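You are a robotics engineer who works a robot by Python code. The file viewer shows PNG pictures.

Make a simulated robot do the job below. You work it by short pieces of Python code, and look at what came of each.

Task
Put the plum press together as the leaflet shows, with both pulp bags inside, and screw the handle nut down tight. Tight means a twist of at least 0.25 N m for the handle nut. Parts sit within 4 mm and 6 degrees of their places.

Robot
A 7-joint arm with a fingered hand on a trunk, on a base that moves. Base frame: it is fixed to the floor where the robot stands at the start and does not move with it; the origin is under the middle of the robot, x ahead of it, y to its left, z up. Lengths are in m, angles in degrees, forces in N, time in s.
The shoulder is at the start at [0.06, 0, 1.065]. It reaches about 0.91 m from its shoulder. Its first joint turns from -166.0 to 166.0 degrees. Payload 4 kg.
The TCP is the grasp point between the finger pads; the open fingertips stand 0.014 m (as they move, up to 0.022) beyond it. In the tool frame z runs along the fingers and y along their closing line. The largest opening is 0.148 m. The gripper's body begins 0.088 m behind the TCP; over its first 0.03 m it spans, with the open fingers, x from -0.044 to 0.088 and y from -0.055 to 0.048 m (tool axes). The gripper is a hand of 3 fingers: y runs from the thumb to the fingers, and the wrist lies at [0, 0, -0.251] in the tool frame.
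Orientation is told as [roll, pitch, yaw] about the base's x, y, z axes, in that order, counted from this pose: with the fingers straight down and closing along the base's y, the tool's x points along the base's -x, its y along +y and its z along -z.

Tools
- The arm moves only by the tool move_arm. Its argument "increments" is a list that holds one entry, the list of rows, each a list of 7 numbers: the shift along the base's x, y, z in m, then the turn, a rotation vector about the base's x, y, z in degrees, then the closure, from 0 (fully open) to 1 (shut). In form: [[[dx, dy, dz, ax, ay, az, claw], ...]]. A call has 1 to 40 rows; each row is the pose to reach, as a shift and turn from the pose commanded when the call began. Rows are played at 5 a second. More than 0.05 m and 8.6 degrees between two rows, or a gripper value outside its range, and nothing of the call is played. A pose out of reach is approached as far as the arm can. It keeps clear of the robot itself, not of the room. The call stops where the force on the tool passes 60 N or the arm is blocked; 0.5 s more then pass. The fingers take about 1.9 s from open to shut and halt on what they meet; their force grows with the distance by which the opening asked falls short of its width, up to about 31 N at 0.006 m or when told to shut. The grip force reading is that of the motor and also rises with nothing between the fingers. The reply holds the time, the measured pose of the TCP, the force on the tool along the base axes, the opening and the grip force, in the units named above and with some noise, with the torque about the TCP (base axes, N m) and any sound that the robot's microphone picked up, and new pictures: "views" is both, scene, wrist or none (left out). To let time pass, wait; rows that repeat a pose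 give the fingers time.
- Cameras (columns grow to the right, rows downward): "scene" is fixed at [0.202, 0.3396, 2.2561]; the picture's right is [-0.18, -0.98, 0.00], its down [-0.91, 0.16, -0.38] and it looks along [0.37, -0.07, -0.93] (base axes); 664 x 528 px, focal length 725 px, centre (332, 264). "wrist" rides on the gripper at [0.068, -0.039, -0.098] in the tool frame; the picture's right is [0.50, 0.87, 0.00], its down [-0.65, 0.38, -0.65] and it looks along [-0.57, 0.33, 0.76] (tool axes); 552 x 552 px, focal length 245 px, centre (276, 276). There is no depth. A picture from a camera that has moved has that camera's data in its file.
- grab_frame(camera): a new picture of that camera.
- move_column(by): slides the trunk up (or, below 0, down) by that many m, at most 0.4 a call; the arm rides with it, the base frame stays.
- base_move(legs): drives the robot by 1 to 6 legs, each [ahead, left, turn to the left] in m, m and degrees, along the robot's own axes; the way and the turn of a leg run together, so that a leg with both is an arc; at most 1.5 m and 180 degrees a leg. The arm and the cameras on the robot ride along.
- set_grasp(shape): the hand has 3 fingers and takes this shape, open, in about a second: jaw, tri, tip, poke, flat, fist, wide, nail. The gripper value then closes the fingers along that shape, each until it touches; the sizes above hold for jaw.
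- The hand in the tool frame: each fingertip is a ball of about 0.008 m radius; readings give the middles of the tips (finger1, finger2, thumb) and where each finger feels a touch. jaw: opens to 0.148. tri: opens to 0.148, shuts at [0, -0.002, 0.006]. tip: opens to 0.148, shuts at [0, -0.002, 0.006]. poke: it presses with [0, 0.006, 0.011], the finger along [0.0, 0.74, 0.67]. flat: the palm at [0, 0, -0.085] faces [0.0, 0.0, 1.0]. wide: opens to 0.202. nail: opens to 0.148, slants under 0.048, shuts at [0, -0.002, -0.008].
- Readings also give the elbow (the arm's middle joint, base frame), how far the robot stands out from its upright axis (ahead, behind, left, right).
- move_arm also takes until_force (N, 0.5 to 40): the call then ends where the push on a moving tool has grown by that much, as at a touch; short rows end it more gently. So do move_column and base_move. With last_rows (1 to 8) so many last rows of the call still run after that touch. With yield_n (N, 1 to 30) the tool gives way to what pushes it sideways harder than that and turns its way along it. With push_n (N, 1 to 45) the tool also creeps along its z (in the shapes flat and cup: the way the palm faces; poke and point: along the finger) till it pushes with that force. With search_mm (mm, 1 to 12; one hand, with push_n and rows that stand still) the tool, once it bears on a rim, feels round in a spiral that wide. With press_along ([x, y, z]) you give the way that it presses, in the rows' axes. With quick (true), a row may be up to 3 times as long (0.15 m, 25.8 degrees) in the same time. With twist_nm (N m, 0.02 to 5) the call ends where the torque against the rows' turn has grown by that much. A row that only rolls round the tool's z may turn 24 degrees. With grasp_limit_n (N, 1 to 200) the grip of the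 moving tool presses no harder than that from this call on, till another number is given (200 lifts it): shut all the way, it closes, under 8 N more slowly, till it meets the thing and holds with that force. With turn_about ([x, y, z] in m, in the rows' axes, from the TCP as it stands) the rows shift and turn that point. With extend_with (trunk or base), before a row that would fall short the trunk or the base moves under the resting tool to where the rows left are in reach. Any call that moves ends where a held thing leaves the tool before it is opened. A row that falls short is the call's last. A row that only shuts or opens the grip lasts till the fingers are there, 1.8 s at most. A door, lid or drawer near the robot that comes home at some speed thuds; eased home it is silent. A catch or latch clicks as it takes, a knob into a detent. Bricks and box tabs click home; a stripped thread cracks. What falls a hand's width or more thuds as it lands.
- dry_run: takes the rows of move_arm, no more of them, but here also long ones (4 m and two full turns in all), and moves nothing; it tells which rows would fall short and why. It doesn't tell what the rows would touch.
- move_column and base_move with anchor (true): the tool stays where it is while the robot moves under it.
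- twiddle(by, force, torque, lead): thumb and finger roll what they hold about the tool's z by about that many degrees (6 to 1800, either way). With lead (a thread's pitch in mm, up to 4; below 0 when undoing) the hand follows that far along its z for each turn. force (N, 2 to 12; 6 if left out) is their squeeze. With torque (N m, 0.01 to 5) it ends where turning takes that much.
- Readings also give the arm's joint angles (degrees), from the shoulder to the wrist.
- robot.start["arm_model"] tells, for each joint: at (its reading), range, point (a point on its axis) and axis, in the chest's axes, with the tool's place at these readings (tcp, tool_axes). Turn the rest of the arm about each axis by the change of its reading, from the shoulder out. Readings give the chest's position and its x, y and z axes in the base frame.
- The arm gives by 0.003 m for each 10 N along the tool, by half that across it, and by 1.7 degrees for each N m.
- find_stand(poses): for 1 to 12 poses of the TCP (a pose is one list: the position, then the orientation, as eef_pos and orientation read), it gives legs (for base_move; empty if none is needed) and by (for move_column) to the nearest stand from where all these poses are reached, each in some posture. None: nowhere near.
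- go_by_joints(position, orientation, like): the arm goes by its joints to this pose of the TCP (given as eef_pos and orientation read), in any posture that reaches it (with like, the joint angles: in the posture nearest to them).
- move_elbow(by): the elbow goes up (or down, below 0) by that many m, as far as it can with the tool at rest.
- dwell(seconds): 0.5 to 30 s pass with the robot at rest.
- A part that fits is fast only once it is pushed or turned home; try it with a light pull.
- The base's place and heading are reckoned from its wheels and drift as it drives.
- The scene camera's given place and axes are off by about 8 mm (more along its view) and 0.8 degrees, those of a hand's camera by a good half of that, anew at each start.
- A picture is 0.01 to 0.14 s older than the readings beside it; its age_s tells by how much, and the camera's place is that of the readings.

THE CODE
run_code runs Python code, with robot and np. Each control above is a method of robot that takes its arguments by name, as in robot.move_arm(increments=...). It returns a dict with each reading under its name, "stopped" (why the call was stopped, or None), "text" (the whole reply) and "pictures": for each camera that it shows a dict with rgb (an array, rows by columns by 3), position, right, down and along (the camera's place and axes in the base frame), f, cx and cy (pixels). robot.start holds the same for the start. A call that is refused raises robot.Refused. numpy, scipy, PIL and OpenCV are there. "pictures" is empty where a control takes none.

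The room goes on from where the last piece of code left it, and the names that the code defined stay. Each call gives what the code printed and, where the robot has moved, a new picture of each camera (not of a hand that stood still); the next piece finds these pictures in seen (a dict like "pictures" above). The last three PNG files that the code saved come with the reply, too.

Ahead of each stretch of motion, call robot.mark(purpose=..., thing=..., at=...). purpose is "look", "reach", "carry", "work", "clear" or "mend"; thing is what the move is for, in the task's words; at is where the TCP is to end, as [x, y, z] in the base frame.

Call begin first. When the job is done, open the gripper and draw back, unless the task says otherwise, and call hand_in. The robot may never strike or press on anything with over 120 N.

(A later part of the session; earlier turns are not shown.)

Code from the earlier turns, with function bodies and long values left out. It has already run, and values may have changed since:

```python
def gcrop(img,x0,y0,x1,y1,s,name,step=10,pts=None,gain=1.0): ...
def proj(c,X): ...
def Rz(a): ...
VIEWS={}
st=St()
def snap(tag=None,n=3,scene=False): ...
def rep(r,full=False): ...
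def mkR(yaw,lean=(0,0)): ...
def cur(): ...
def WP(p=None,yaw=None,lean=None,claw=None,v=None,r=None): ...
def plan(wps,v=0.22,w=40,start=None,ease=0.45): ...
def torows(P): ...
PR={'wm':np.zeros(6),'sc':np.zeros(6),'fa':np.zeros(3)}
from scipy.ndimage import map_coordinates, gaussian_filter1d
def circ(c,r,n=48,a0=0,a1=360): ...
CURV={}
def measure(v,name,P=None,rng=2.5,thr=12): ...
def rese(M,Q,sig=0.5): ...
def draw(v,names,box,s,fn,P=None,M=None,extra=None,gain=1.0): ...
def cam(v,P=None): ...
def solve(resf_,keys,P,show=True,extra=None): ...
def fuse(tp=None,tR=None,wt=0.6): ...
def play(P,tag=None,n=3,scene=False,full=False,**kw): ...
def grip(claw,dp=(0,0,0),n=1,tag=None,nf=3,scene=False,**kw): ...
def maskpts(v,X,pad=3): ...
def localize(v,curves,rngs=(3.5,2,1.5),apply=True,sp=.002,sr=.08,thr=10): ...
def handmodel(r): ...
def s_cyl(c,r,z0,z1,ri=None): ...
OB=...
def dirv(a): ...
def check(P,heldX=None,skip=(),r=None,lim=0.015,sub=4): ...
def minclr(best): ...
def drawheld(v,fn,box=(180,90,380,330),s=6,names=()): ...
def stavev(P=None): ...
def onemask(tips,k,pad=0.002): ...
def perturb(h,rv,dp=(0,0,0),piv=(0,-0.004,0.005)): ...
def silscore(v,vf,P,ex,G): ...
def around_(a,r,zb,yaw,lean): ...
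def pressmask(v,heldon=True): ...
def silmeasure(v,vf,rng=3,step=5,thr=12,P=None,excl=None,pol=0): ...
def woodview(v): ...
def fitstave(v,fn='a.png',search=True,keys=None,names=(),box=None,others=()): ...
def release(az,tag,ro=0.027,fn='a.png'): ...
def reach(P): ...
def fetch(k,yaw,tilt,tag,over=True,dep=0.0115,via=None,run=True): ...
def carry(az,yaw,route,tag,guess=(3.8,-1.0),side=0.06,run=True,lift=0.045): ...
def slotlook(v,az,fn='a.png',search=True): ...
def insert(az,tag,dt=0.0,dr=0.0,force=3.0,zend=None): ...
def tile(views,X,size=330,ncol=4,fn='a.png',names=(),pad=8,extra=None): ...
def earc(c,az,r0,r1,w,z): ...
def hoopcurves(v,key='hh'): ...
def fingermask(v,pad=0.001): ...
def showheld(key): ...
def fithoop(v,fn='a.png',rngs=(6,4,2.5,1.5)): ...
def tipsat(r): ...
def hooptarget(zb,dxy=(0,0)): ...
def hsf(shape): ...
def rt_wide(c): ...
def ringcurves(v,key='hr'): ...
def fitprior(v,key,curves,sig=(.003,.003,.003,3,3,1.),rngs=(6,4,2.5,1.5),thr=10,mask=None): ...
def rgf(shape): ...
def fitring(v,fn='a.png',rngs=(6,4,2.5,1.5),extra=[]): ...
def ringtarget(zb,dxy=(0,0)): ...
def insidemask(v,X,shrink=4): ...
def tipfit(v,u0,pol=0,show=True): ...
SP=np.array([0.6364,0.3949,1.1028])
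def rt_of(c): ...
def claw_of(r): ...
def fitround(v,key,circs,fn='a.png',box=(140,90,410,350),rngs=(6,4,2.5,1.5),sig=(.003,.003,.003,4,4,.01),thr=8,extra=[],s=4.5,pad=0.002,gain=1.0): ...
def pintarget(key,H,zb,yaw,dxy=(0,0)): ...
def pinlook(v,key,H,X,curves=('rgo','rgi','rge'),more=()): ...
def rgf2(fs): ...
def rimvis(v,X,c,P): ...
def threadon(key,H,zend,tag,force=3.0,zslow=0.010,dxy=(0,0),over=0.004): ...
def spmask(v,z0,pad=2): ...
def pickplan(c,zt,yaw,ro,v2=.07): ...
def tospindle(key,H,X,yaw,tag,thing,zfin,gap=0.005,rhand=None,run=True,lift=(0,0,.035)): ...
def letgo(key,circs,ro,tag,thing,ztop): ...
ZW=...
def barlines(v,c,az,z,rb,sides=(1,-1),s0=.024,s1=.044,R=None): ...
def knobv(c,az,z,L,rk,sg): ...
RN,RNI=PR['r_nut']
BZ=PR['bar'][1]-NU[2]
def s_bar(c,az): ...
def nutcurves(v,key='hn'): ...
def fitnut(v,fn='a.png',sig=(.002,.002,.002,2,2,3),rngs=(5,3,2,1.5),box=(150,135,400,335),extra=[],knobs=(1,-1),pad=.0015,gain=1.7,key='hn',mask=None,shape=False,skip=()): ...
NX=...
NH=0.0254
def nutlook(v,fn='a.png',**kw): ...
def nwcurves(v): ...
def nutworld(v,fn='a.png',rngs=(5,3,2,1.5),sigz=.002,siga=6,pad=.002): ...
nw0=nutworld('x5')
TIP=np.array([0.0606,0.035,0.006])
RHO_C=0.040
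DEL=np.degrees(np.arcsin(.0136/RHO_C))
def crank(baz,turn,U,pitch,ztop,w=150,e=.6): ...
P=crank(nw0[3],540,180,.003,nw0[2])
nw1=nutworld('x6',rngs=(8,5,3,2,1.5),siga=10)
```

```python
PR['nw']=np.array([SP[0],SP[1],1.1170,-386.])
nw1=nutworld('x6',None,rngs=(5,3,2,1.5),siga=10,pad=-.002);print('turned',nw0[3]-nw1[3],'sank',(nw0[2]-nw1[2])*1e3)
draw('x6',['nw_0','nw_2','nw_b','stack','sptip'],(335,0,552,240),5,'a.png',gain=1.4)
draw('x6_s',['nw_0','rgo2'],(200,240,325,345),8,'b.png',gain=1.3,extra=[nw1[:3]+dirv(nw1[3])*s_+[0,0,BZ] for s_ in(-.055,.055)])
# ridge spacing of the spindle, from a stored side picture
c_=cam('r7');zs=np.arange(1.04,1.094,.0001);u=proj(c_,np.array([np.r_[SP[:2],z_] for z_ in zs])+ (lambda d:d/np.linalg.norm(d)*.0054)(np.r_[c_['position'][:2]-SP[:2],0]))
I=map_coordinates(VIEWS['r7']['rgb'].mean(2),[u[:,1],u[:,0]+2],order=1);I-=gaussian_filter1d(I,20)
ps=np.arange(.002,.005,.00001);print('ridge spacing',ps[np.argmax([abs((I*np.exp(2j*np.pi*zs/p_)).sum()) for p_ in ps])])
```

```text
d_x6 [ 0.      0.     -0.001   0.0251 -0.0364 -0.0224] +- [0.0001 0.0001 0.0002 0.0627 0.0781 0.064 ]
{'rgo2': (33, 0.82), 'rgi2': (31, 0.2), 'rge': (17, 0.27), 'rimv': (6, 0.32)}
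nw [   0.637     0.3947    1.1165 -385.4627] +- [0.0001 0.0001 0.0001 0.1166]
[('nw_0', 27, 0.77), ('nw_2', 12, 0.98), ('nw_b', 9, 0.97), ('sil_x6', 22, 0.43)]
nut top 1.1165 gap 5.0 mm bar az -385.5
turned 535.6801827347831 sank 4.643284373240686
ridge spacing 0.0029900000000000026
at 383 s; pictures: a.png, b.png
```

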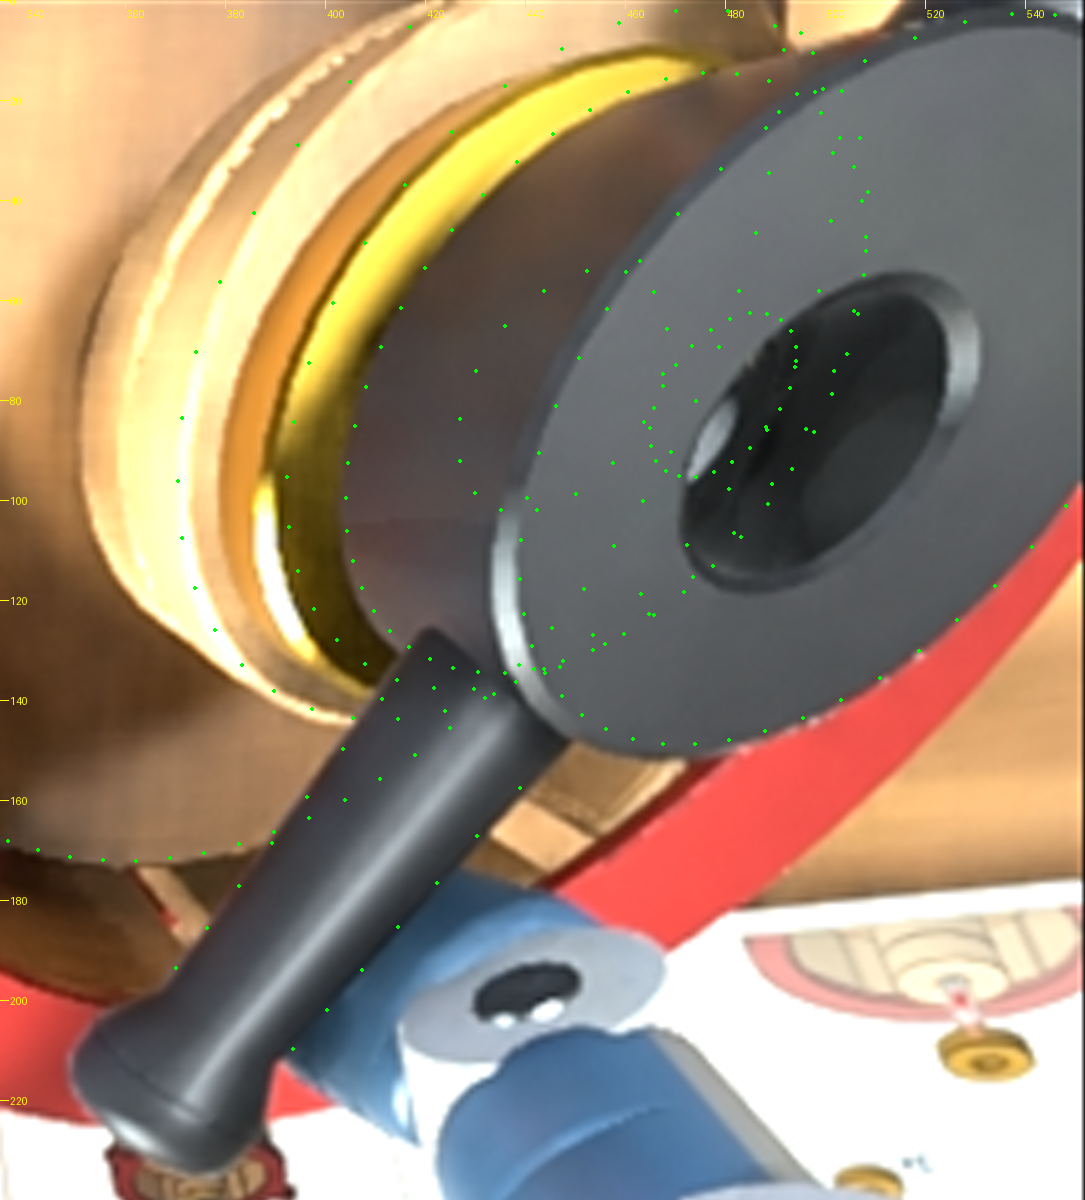

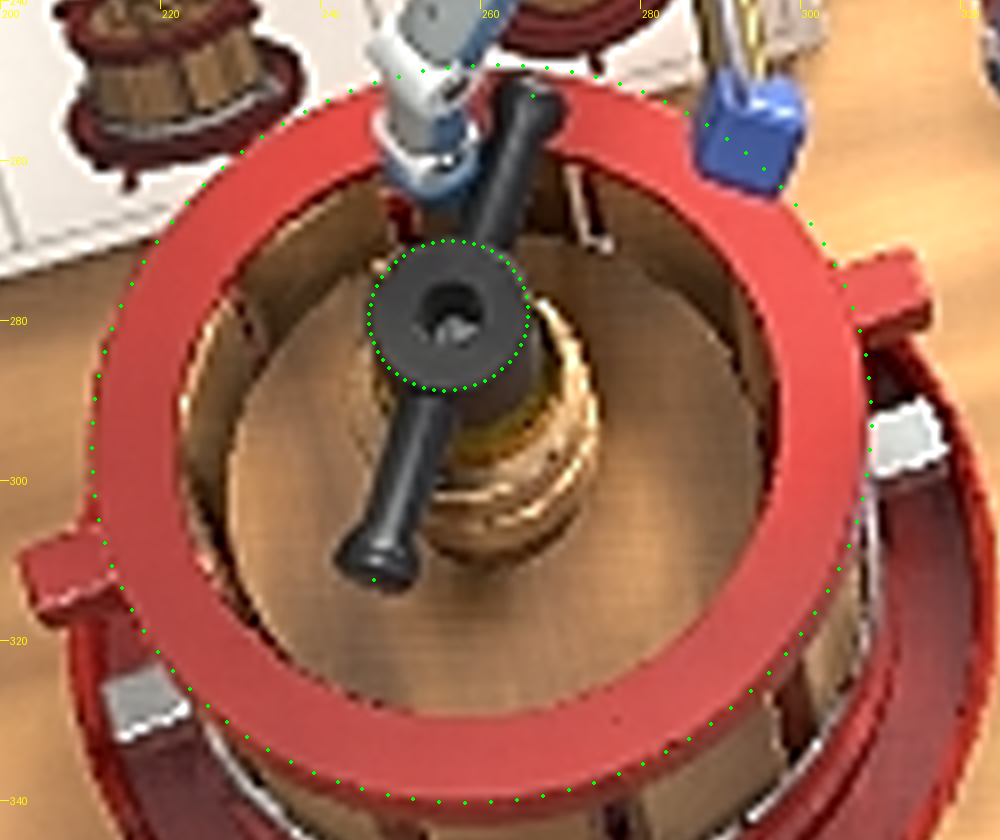

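```python
DEL=16.0;TH2=430
P1=crank(nw1[3],TH2,40,.003,nw1[2]);baz2=nw1[3]-TH2;zt2=nw1[2]-TH2/360*.003
yg=baz2%180;print('bar',baz2,'grip yaw',yg,'top',zt2)
e=P1[-1];back=dirv(baz2+DEL+90)*.005
P2=plan([WP(e[:3]+back+[0,0,.028],e[3]+8,v=.1,r=.012),WP(np.r_[SP[:2],zt2+.024],yg,(0,0),claw_of(.036),v=.12,r=.01),WP(np.r_[SP[:2],zt2+.018],v=.06)],start=e,ease=.4,w=41)
OB['nut']=s_bar(np.r_[SP[:2],zt2],baz2);best=check(P2,lim=.02);OB.pop('nut');check(P1,r=.07,lim=.03)
P=np.r_[P1,P2];print(len(P),reach(P),np.abs(np.diff(P[:,3])).max());rr=robot.dry_run(increments=[torows(P[:40])])['text'].split('\n')[0];print(rr)
```

```text
free 0 rows 18 max step 0.023 max turn 2.7 reach 0.636
{'f1/push': np.float64(-4.8), 'f2/push': np.float64(17.9), 'th/push': np.float64(18.4), 'palm/push': np.float64(77.8), 'hub': np.float64(9.3)}
bar -815.4626666091767 grip yaw 84.53733339082328 top 1.1129124415614067
clear: {'w2/f1': (19.8, 0.0), 'nut/f1': (-2.9, 0.0)} rows 12
clear: {'spindle/f1': (22.3, 13.5), 'b2/f1': (20.9, 13.5), 'w2/f1': (15.1, 13.5)} rows 18
30 0.6359348150915328 7.926460333184281
every row is in reach
at 383 s; pictures: scene, wrist
```

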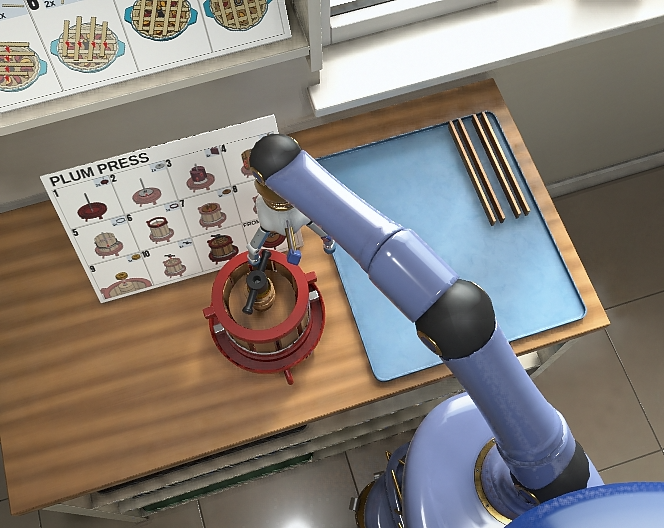

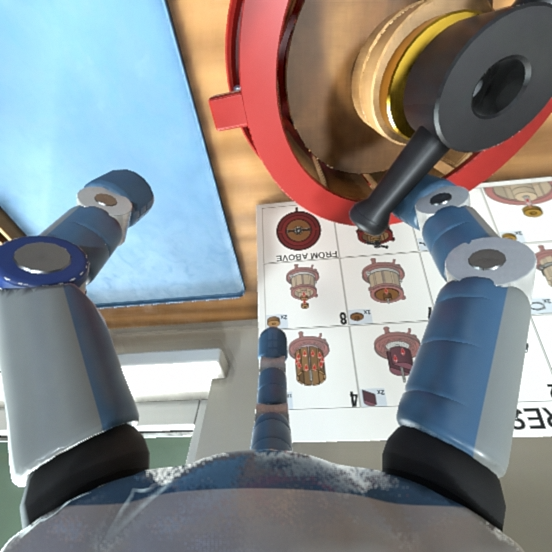

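```python
print(P.shape, P[0], P[-1], cur())
robot.mark(purpose='work',thing='handle nut',at=P[-1,:3].tolist())
r=play(P,'x7',n=5,scene=True)
PR['nw']=np.array([SP[0],SP[1],zt2,baz2]); nw2=nutworld('x7')
```

```text
(30, 7) [  0.7113   0.3256   1.1075 -28.8548  -0.2152  -0.074    0.3861] [ 0.6364  0.3949  1.1309 84.5373  0.      0.      0.7228] [  0.7115   0.3285   1.1074 -29.2863  -0.23    -0.0791   0.3861]
{'clock': 389.2, 'stopped': None, 'wrist_force': [-0.5, -0.8, 0.1], 'torque': [0.0, -0.02, 0.02], 'opening': 0.0531, 'grip_force': 0.1, 'joint angles': [-27.8, 32.7, 18.4, 67.6, -10.3, 81.0, -122.7]}
  | joints allow a turn about the tool's z of: [320.0, -60.0]
at [ 0.6362  0.3953  1.1314 84.5521 -0.1137 -0.1972  0.7228] err mm [-0.2  0.4  0.5] deg [ 0.01 -0.11 -0.2 ]
d_x7 [ 0.0002 -0.0009 -0.0001 -0.0839 -0.192  -0.0773] +- [0.0001 0.0001 0.0001 0.06   0.0637 0.0607]
{'rgo2': (69, 0.18), 'rgi2': (61, 0.42), 'rge': (12, 0.62), 'rimv': (19, 0.6)}
nw [   0.6366    0.3949    1.1123 -818.8266] +- [0.0001 0.0001 0.0002 0.0821]
[('nw_0', 41, 0.23), ('nw_2', 14, 0.91), ('nw_b', 26, 0.27), ('sil_x7', 15, 0.57), ('sil_x7', 18, 0.6)]
nut top 1.1123 gap 0.8 mm bar az -818.8
at 389 s; pictures: scene, wrist, a.png
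```

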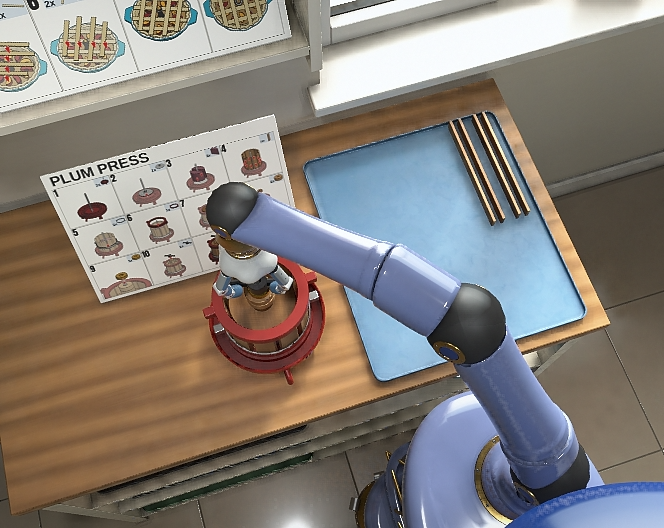

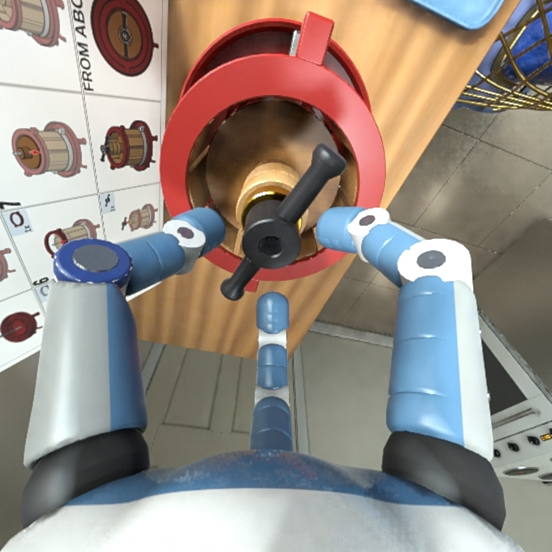

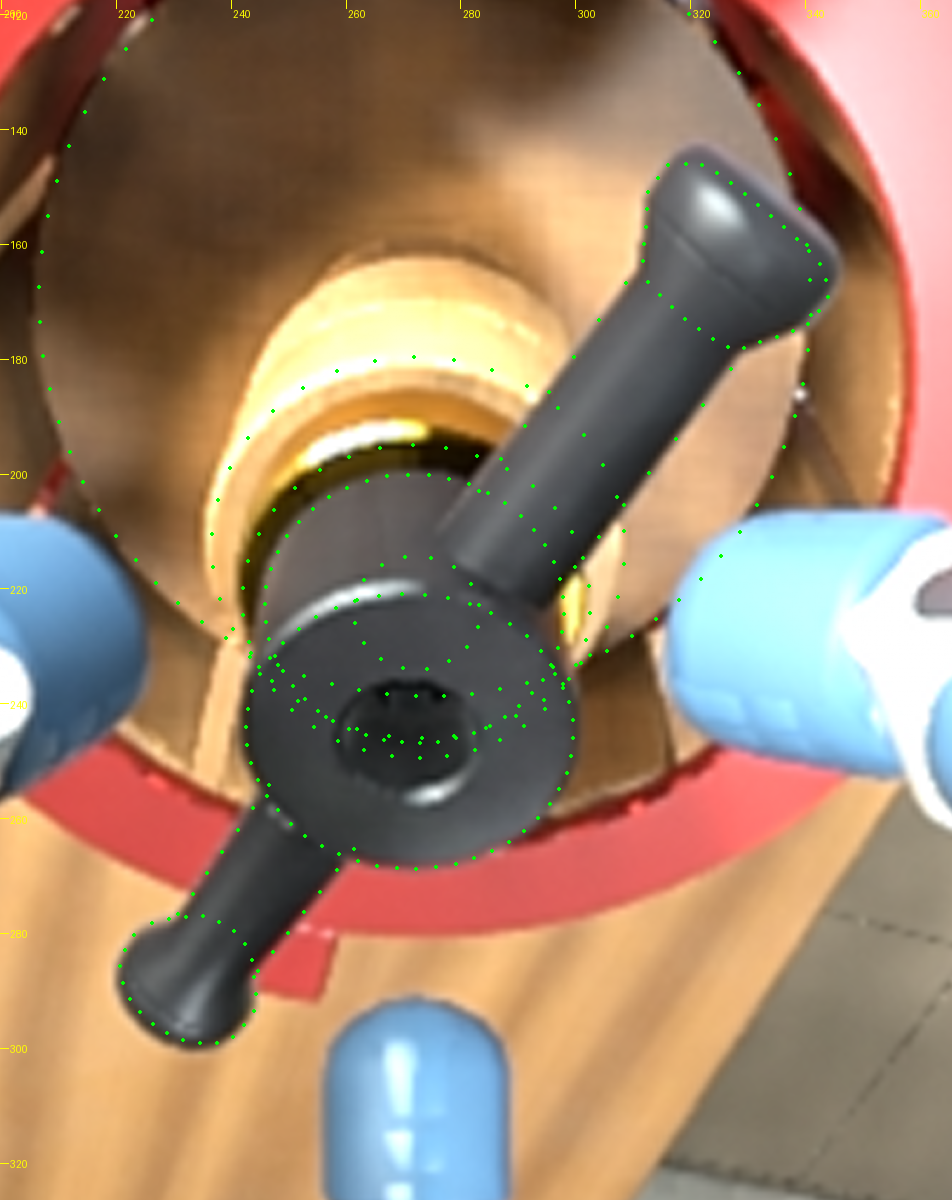

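```python
import inspect
tp=np.array([0.6365,0.3949,1.1118])
Pd=plan([WP(tp,yaw=81.5,lean=(0,0),claw=claw_of(0.034))],0.08,30)
print(Pd)
robot.mark(purpose='reach',thing='handle nut',at=tp.tolist())
r=play(Pd,'x8',n=1)
if not r['stopped'] and np.linalg.norm(r['wrist_force'])<4:
    r=grip(1.0,n=2,tag='x9',nf=3,grasp_limit_n=22)
```

```text
[[ 0.6364  0.3945  1.127  83.8137 -0.154  -0.3025  0.7272]
 [ 0.6365  0.3948  1.1161 82.1611 -0.044  -0.0864  0.7382]
 [ 0.6365  0.3949  1.1118 81.5     0.      0.      0.7426]]
{'clock': 390.4, 'stopped': None, 'wrist_force': [-0.5, 0.3, 0.2], 'torque': [0.03, 0.03, -0.03], 'opening': 0.0508, 'grip_force': 0.2, 'joint angles': [-27.5, 33.5, 18.0, 69.9, -9.6, 78.2, -120.1]}
  | joints allow a turn about the tool's z of: [320.0, -60.0]
at [ 0.6366  0.3953  1.1119 81.6055  0.0443  0.2008  0.7426] err mm [0.1 0.4 0.1] deg [0.11 0.04 0.2 ]
{'clock': 391.9, 'stopped': None, 'wrist_force': [1.0, -0.1, -0.3], 'torque': [0.01, -0.03, 0.02], 'opening': 0.0292, 'grip_force': 22.1, 'joint angles': [-27.5, 33.5, 18.0, 70.0, -9.7, 78.1, -120.1]}
  | mean force: [0.09, -0.25, 0.16]
  | touch: [[0.0143, 0.0098, 0.0048], [-0.014, 0.009, 0.0044], [-0.0002, -0.016, 0.006]]
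  | joints allow a turn about the tool's z of: [320.0, -60.0]
tips [[0.0194, 0.013, 0.005], [-0.0174, 0.0118, 0.0046], [0.0002, -0.0213, 0.0061]]
at [ 0.6367  0.3954  1.1118 81.7192  0.0654  0.223   1.    ]
at 392 s; pictures: scene, wrist
```

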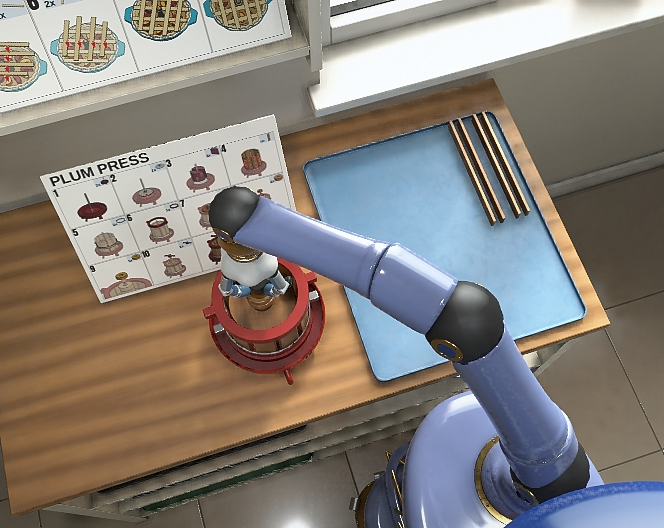

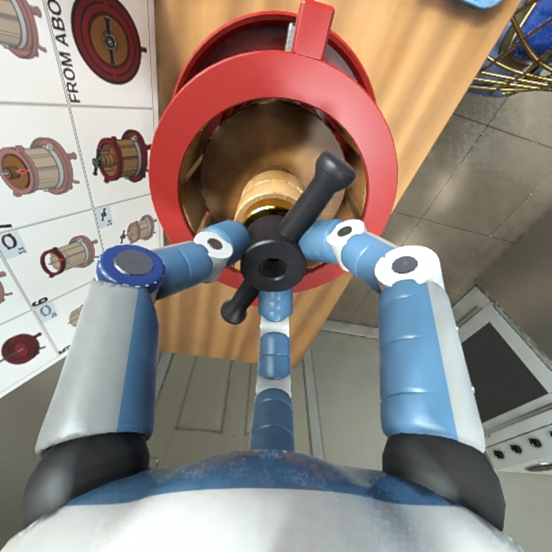

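```python
ang=np.arange(1,41)*6.0
rows=[[0,0,float(-0.003*a/360),*map(float,st.R[:,2]*a),1.0] for a in ang]
robot.mark(purpose='work',thing='handle nut',at=[0.6366,0.3950,1.1105])
r=robot.move_arm(increments=[rows],twist_nm=0.33)
rep(r,True); snap('x10',4,True); fuse(); print(cur())
```

```text
clock: 399.6
eef_pos: [0.6388, 0.395, 1.1092]
orientation: [-0.4, -0.3, -114.9]
wrist_force: [2.1, -1.5, 0.9]
torque: [-0.03, 0.04, 0.27]
opening: 0.0298
grip_force: 22.3
shape: wide
fingertips: [[0.0201, 0.0091, 0.0047], [-0.0158, 0.0121, 0.0036], [0.0, -0.0221, 0.0053]]
touch: [[0.016, 0.0075, 0.0042], [-0.0151, 0.0095, 0.005], [0.0008, -0.0171, 0.006]]
joint angles: [-50.5, 33.8, -20.2, 70.1, 11.5, 78.4, 62.9]
elbow: [0.3876, 0.1857, 1.3927]
joints allow a turn about the tool's z of: [120.0, -260.0]
trunk travel left (down, up): [-0.567, 0.023]
robot x, y, heading: [0.2049, 0.0059, 7.2]
stands out: [0.539, 0.341, 0.441, 0.277]
chest position: [0.2015, 0.0078, 1.1324]
chest axes: [[0.9926, 0.1212, -0.0002], [-0.1212, 0.9926, 0.0], [0.0002, 0.0, 1.0]]
stopped in row 34: the torque grew by the amount asked; the commanded pose is now the measured one
[   0.6378    0.3945    1.1095 -114.9794   -0.035     0.4729    1.    ]
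at 400 s; pictures: scene, wrist
```

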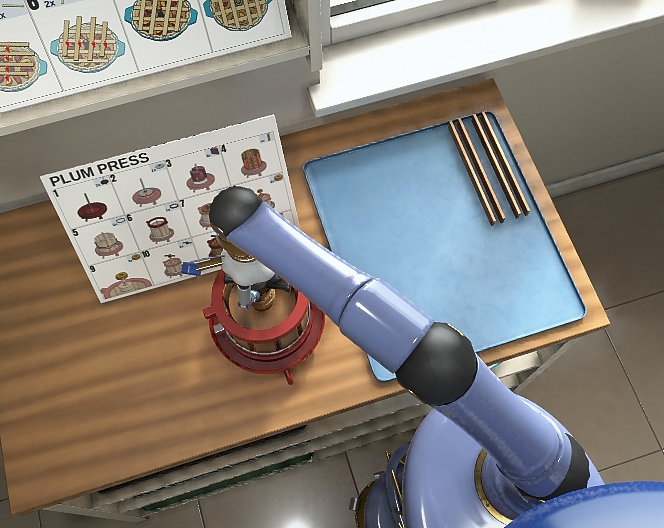

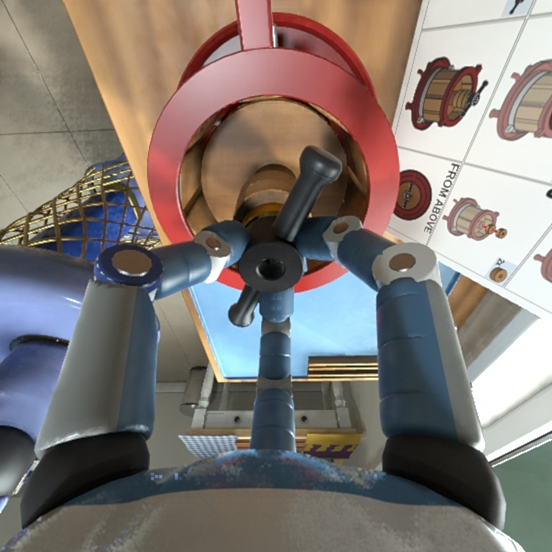

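```python
PR['nw']=np.array([SP[0],SP[1],1.1107,-818.8-190]); 
try: nw3=nutworld('x10')
except Exception as e: print(e)
ang=np.arange(1,21)*1.5
rows=[[0,0,0,*map(float,st.R[:,2]*a),1.0] for a in ang]
robot.mark(purpose='work',thing='handle nut',at=cur()[:3].tolist())
r=robot.move_arm(increments=[rows],twist_nm=0.17)
rep(r,True); snap('x11',4,True); fuse(); print(cur())
PR['nw']=PR['nw'].copy(); nw4=nutworld('x11')
```

```text
d_x10 [-0.0007 -0.0006  0.0001  0.0432 -0.0375  0.175 ] +- [0.0001 0.0001 0.0002 0.0428 0.0579 0.0594]
{'rgo2': (62, 0.57), 'rgi2': (52, 0.43), 'rge': (11, 0.77), 'rimv': (18, 0.07)}
nw [    0.6367     0.3948     1.1131 -1008.358 ] +- [0.0001 0.0001 0.0001 0.0906]
[('nw_0', 23, 0.37), ('nw_2', 10, 0.27), ('nw_b', 19, 0.52), ('sil_x1', 32, 0.81), ('sil_x1', 18, 0.35)]
nut top 1.1131 gap 1.6 mm bar az -1008.4
clock: 400.8
eef_pos: [0.6392, 0.3951, 1.1092]
orientation: [-0.3, -0.5, -116.6]
wrist_force: [1.7, -0.3, 1.2]
torque: [-0.04, 0.01, 0.37]
opening: 0.0302
grip_force: 21.8
shape: wide
fingertips: [[0.0197, 0.0103, 0.0056], [-0.0158, 0.0121, 0.0036], [0.0, -0.0221, 0.0053]]
touch: [[0.0154, 0.0067, 0.0047], [-0.0158, 0.0082, 0.0056], [-0.0002, -0.0159, 0.0062]]
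joint angles: [-50.7, 34.1, -20.5, 69.8, 11.6, 78.6, 64.6]
elbow: [0.3896, 0.1903, 1.3913]
joints allow a turn about the tool's z of: [120.0, -260.0]
trunk travel left (down, up): [-0.567, 0.023]
robot x, y, heading: [0.2049, 0.0058, 7.2]
stands out: [0.54, 0.341, 0.441, 0.277]
chest position: [0.2015, 0.0078, 1.1324]
chest axes: [[0.9926, 0.121, -0.0002], [-0.121, 0.9926, 0.0], [0.0002, 0.0001, 1.0]]
stopped in row 3: the torque grew by the amount asked; the commanded pose is now the measured one
[   0.6381    0.3944    1.1092 -116.6436   -0.2637    0.5254    1.    ]
d_x11 [-0.0003 -0.0002  0.0002  0.0113  0.0289 -0.047 ] +- [0.0001 0.0001 0.0002 0.0437 0.059  0.0581]
{'rgo2': (62, 0.39), 'rgi2': (46, 0.63), 'rge': (12, 0.17), 'rimv': (18, 0.13)}
nw [    0.6366     0.395      1.1128 -1009.6565] +- [0.     0.0001 0.0001 0.0812]
[('nw_0', 25, 0.4), ('nw_2', 9, 0.57), ('nw_b', 15, 0.41), ('sil_x1', 22, 0.42), ('sil_x1', 18, 0.24)]
nut top 1.1128 gap 1.2 mm bar az -1009.7
at 401 s; pictures: scene, wrist, a.png
```

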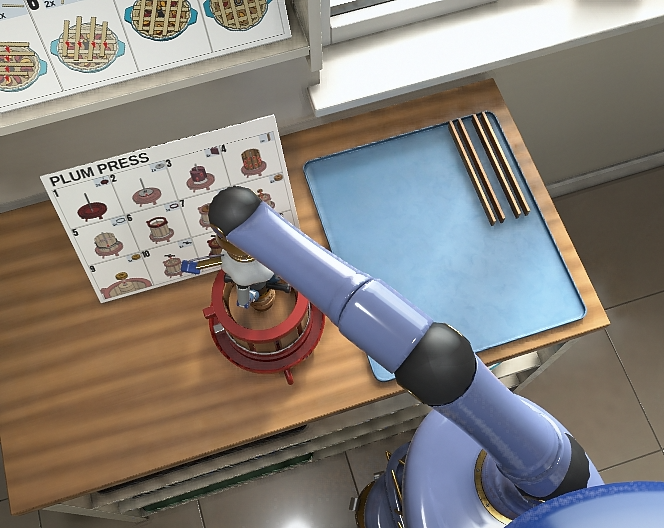

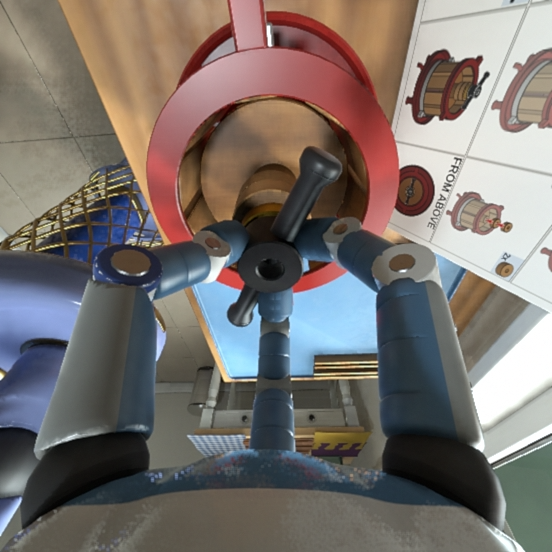

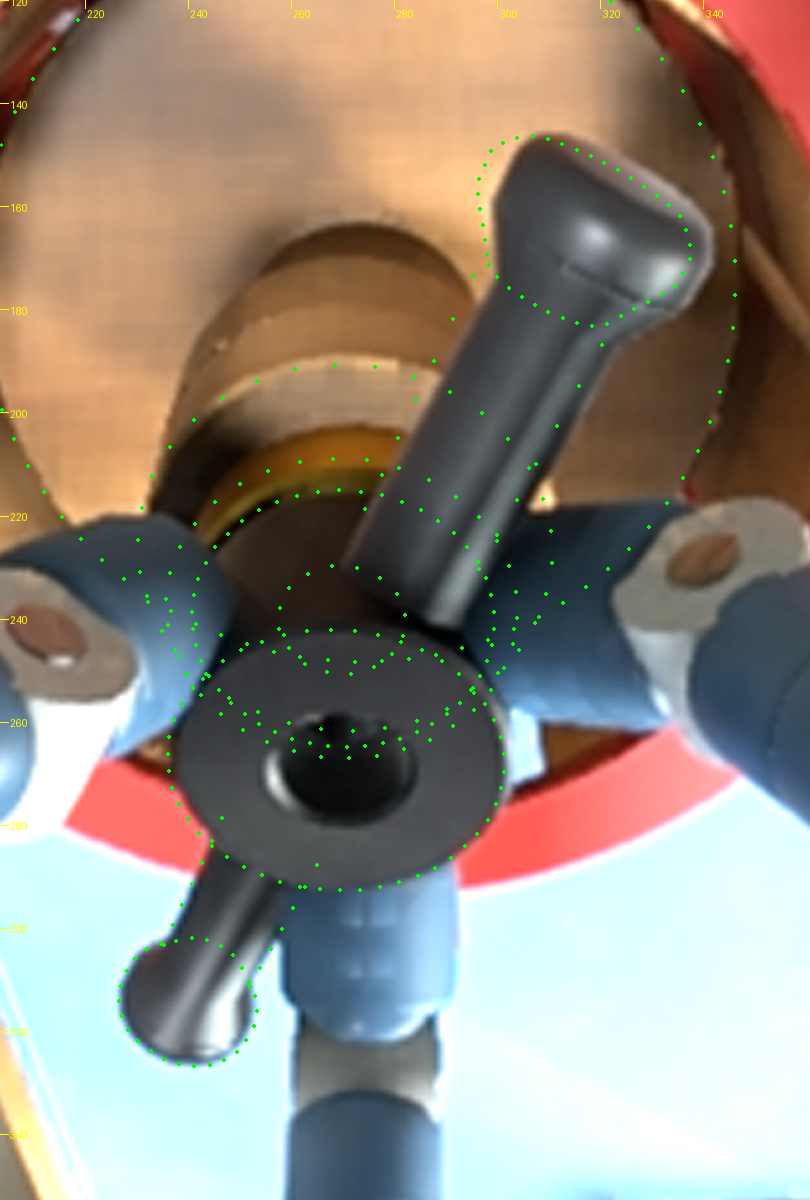

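```python
from PIL import Image
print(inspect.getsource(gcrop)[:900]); print([k for k in VIEWS if k.startswith('x')])
def cr(v,box,s=10,g=1.0):
    im=np.asarray(VIEWS[v]['rgb'],float)
    x0,y0,x1,y1=box
    c=np.clip((im[y0:y1,x0:x1]/255)**g*255,0,255).astype(np.uint8)
    return Image.fromarray(c).resize(((x1-x0)*s,(y1-y0)*s),Image.BICUBIC)
a=cr('x8',(225,155,325,255),7,0.7);b=cr('x11',(225,155,325,255),7,0.55)
W=Image.new('RGB',(1400,700));W.paste(a,(0,0));W.paste(b,(700,0));W.save('b.png')
print({k:np.round(v,4) for k,v in PR.items() if not k.startswith('d_') and np.size(v)<8 and k[0] in 'wbn'})
```

```text
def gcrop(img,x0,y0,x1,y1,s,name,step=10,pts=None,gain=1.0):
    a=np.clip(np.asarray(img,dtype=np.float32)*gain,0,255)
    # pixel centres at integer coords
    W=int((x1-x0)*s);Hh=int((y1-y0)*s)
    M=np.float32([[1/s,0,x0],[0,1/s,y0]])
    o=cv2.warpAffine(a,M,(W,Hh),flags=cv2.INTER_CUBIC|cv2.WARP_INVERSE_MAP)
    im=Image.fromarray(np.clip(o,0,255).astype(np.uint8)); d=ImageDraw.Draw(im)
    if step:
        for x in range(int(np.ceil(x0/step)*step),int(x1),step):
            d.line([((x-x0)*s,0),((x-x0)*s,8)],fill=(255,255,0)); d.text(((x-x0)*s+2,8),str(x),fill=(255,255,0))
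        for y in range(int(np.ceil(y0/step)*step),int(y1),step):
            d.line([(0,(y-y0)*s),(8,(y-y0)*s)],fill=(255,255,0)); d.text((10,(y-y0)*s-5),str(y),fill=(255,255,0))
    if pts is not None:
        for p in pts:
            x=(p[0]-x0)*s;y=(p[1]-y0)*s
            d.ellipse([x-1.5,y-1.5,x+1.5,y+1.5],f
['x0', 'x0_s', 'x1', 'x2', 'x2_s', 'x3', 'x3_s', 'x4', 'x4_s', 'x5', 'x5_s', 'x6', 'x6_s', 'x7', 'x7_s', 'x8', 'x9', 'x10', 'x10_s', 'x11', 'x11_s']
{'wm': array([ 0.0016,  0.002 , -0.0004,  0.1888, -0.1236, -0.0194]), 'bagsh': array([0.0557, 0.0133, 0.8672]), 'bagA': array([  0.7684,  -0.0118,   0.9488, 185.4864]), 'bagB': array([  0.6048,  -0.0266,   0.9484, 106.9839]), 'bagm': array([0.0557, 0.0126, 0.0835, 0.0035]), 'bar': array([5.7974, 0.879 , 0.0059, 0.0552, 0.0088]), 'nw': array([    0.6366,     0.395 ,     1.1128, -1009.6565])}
at 401 s; pictures: b.png
```

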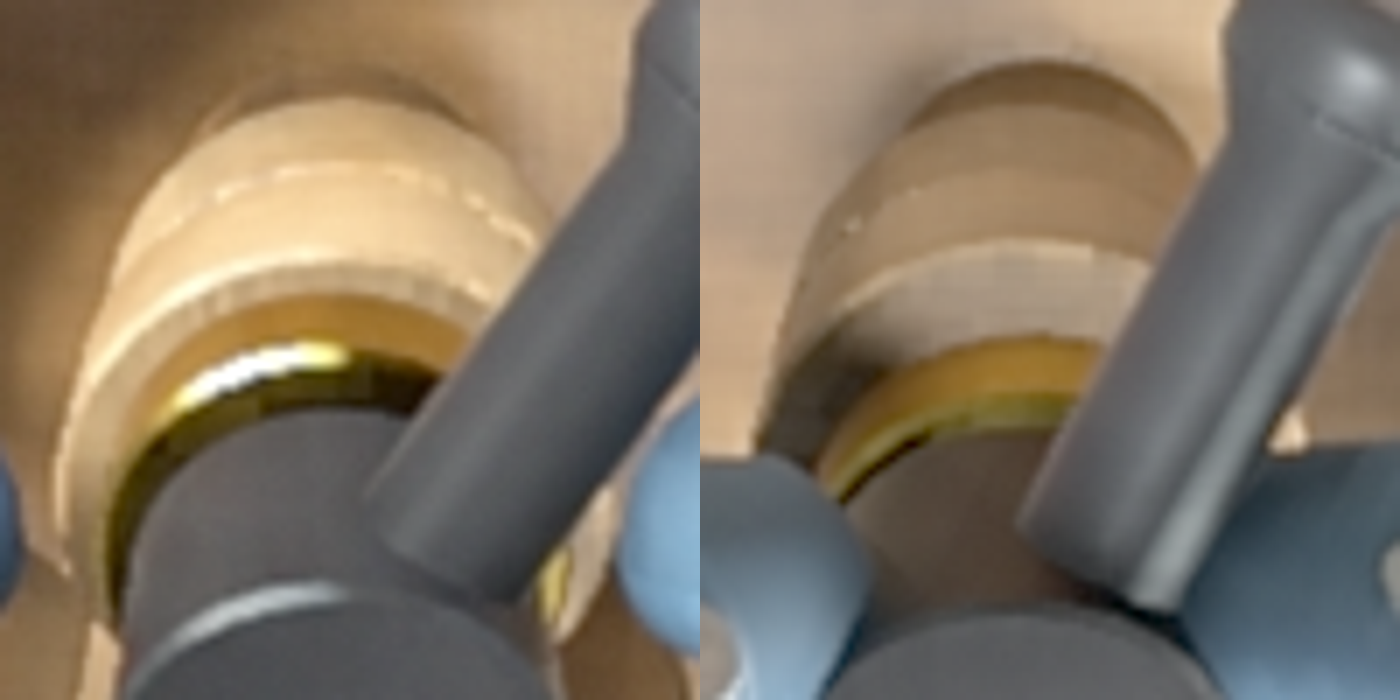

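```python
c=cur()
end=np.array([0.515,0.205,1.155])
P1=np.array([[c[0]-0.001,c[1]+0.0003,c[2],c[3]+0.8,c[4],c[5],claw_of(0.038)]]*3)
sv=(st.claw,); st.claw=claw_of(0.038)
P2=plan([WP((0.6368,0.3948,1.145),yaw=c[3]+0.8,lean=(0,0),claw=claw_of(0.04)),WP(end,yaw=5,lean=(0,0),claw=claw_of(0.06))],0.2,40)
st.claw=sv[0]
P=np.r_[P1,P2]; print(np.round(P,3))
print(robot.dry_run(increments=[torows(P)])['text'])
```

```text
[[   0.637    0.395    1.109 -115.89    -0.252    0.555    0.703]
 [   0.637    0.395    1.109 -115.89    -0.252    0.555    0.703]
 [   0.637    0.395    1.109 -115.89    -0.252    0.555    0.703]
 [   0.638    0.394    1.118 -116.492   -0.19     0.417    0.698]
 [   0.634    0.39     1.139 -113.346   -0.044    0.097    0.682]
 [   0.626    0.378    1.145 -105.499   -0.005    0.011    0.667]
 [   0.618    0.366    1.147  -97.532    0.       0.       0.653]
 [   0.61     0.353    1.147  -89.566    0.       0.       0.64 ]
 [   0.602    0.341    1.148  -81.599    0.       0.       0.627]
 [   0.594    0.328    1.148  -73.633    0.       0.       0.614]
 [   0.586    0.316    1.149  -65.666    0.       0.       0.601]
 [   0.578    0.303    1.15   -57.699    0.       0.       0.588]
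 [   0.57     0.291    1.15   -49.733    0.       0.       0.575]
 [   0.562    0.278    1.151  -41.766    0.       0.       0.562]
 [   0.554    0.266    1.152  -33.8      0.       0.       0.549]
 [   0.546    0.253    1.152  -25.833    0.       0.       0.536]
 [   0.538    0.241    1.153  -17.866    0.       0.       0.523]
 [   0.53     0.228    1.154   -9.9      0.       0.       0.51 ]
 [   0.522    0.216    1.154   -2.052    0.       0.       0.497]
 [   0.517    0.208    1.155    3.237    0.       0.       0.488]
 [   0.515    0.205    1.155    5.       0.       0.       0.485]]
every row is in reach
fingertips at the last pose, as now bent (base frame): [[0.495, 0.214, 1.149], [0.531, 0.219, 1.15], [0.516, 0.184, 1.148]]
at 401 s; pictures: scene, wrist
```

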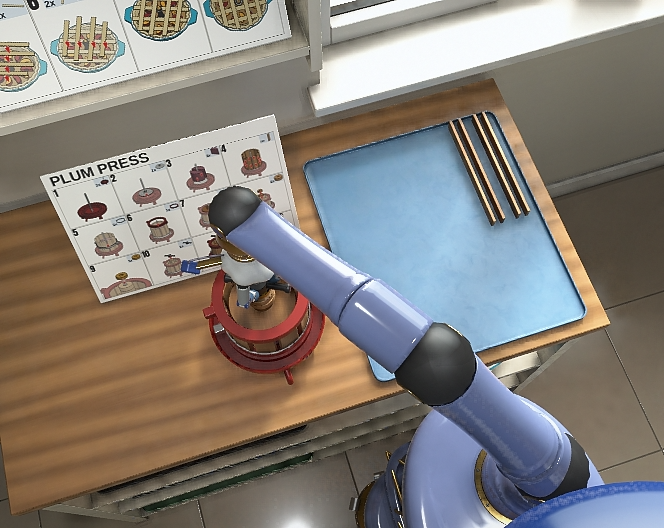

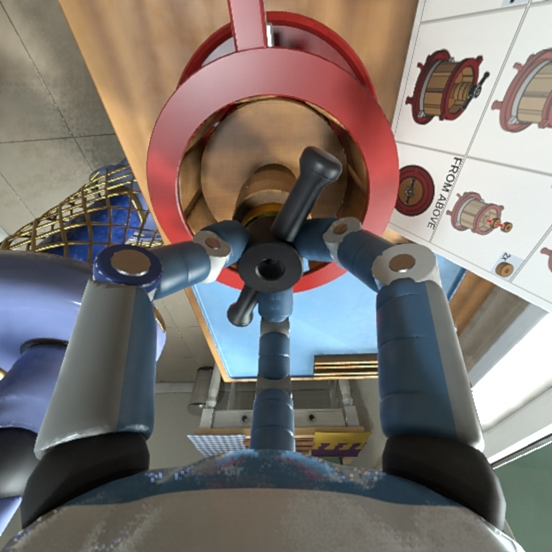

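```python
P[:4,3]=c[3]
P=np.r_[P[:2],P[3:]] if False else P
robot.mark(purpose='clear',thing='handle nut',at=end.tolist())
r=play(P,'z1',n=6,scene=True)
print(r['text'])
```

```text
{'clock': 405.4, 'stopped': None, 'wrist_force': [-0.1, 0.5, -0.3], 'torque': [0.02, 0.04, 0.05], 'opening': 0.1023, 'grip_force': 0.1, 'joint angles': [-41.4, -6.8, -10.2, 114.8, -1.4, 71.9, -55.5]}
  | joints allow a turn about the tool's z of: [230.0, -120.0]
at [ 0.5146  0.2048  1.1548  4.1383 -0.1711 -0.0274  0.4851] err mm [-0.4 -0.2 -0.2] deg [-0.86 -0.17 -0.03]
clock: 405.4
eef_pos: [0.514, 0.2048, 1.1541]
orientation: [-0.2, -0.1, 4.2]
wrist_force: [-0.1, 0.5, -0.3]
torque: [0.02, 0.04, 0.05]
opening: 0.1023
grip_force: 0.1
shape: wide
fingertips: [[0.0512, 0.0298, 0.006], [-0.0509, 0.0292, 0.0058], [0.0001, -0.0592, 0.0065]]
joint angles: [-41.4, -6.8, -10.2, 114.8, -1.4, 71.9, -55.5]
elbow: [0.2647, 0.0067, 1.4709]
joints allow a turn about the tool's z of: [230.0, -120.0]
trunk travel left (down, up): [-0.567, 0.023]
robot x, y, heading: [0.2049, 0.0058, 7.1]
stands out: [0.41, 0.341, 0.334, 0.277]
chest position: [0.2013, 0.0079, 1.1324]
chest axes: [[0.9927, 0.1209, -0.0001], [-0.1209, 0.9927, -0.0002], [0.0001, 0.0002, 1.0]]
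at 405 s; pictures: scene, wrist
```

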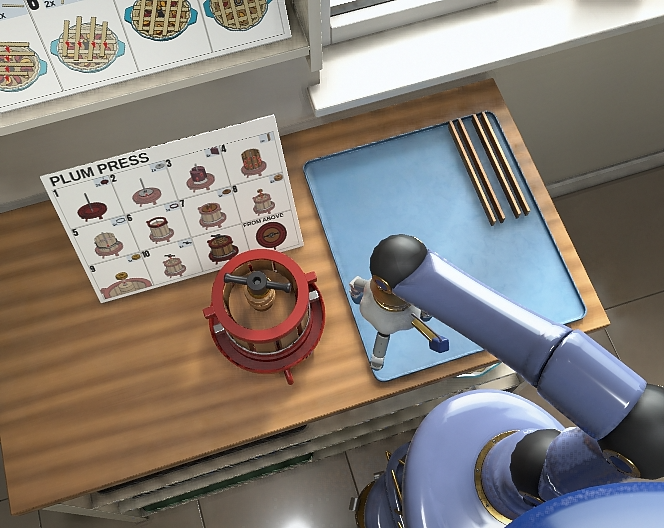

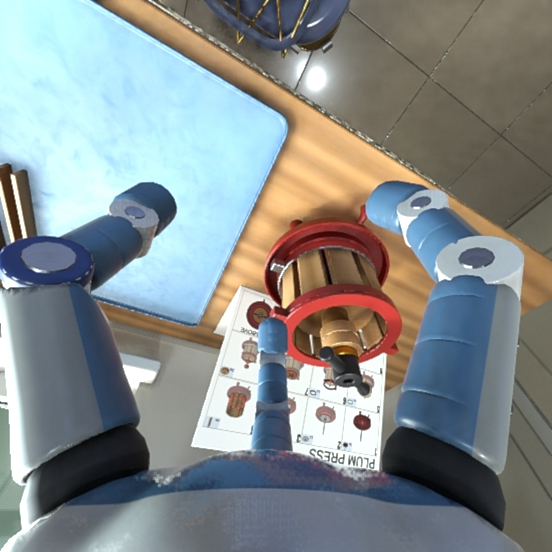

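```python
a=cr('z1',(250,200,420,410),6,0.8).rotate(180); a.save('a.png')
b=cr('z1_s',(180,190,350,400),6,0.85); b.save('b.png')
s0=robot.start['pictures']['scene']['rgb'] if 'pictures' in robot.start and robot.start['pictures'] else None
if s0 is not None:
    W=Image.new('RGB',(1328,528));W.paste(Image.fromarray(np.asarray(s0,np.uint8)),(0,0));W.paste(Image.fromarray(np.asarray(VIEWS['z1_s']['rgb']).astype(np.uint8)),(664,0));W.save('c.png')
```

```text
at 405 s; pictures: a.png, b.png, c.png
```

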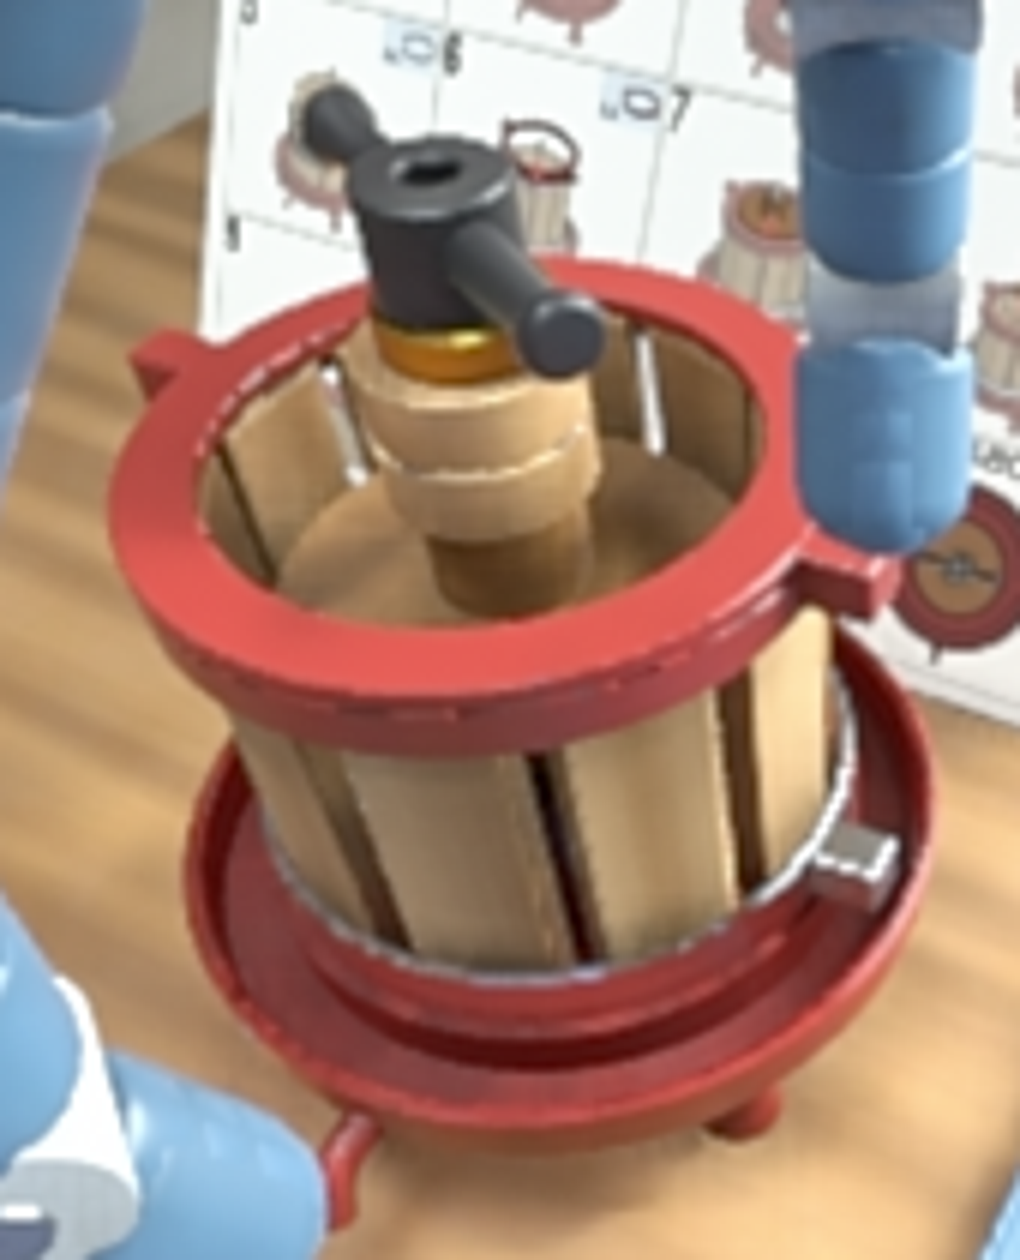

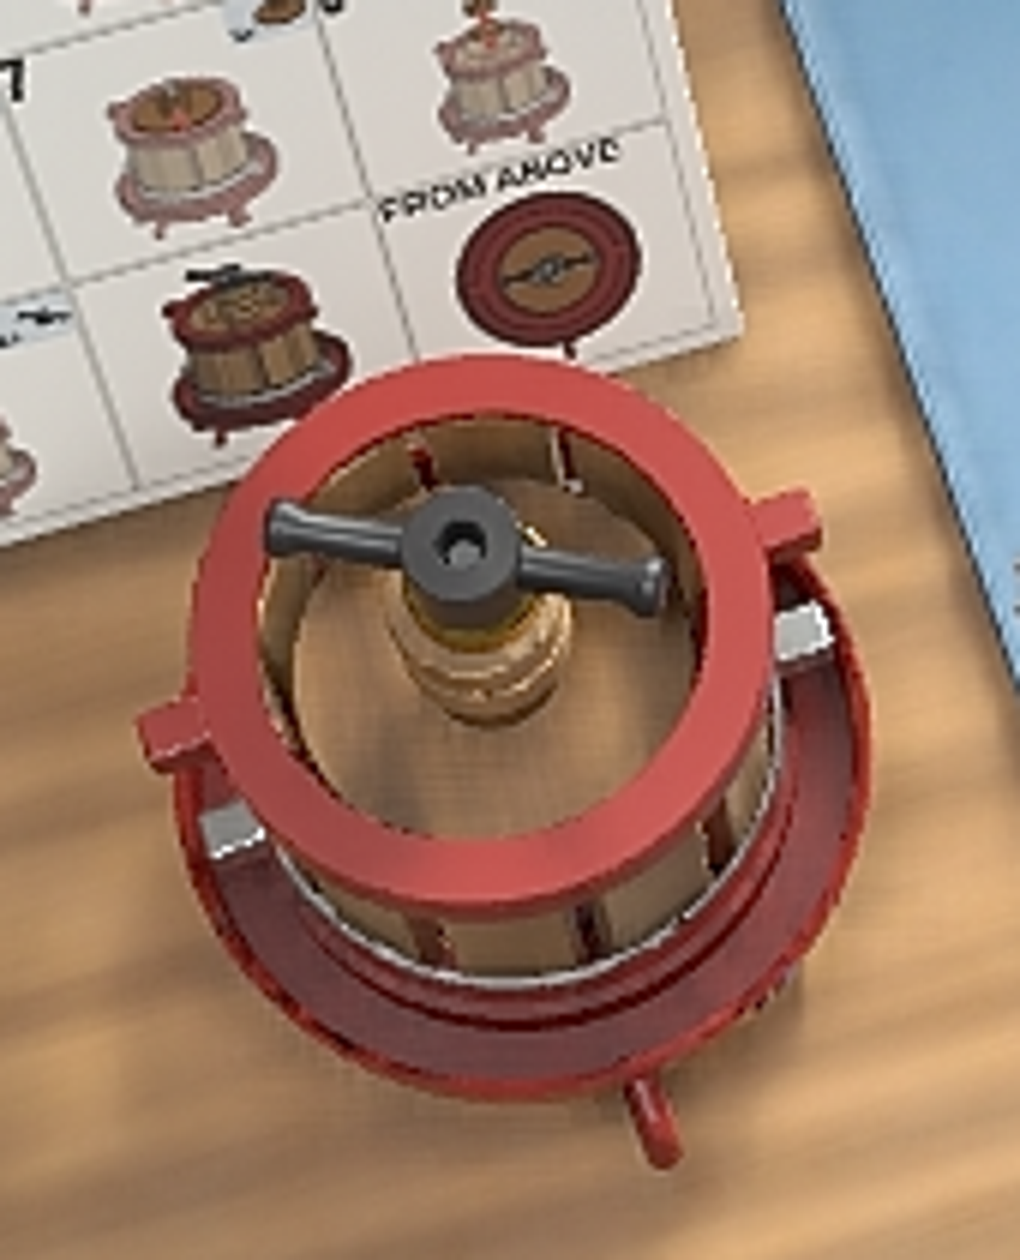

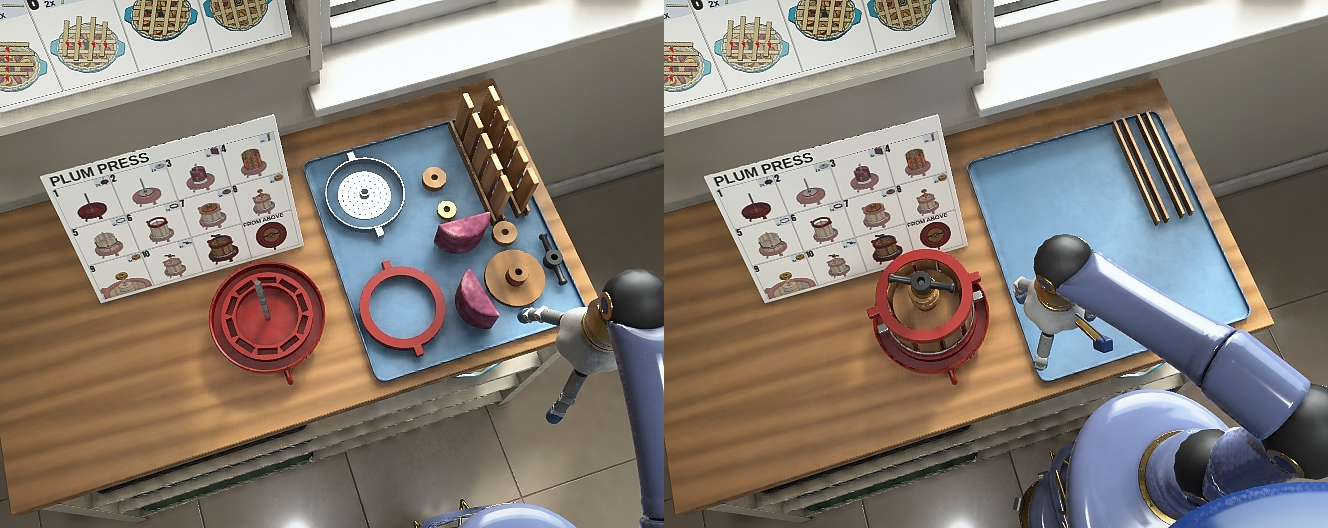

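Request:
hand_in()

```text
Handed in.
```

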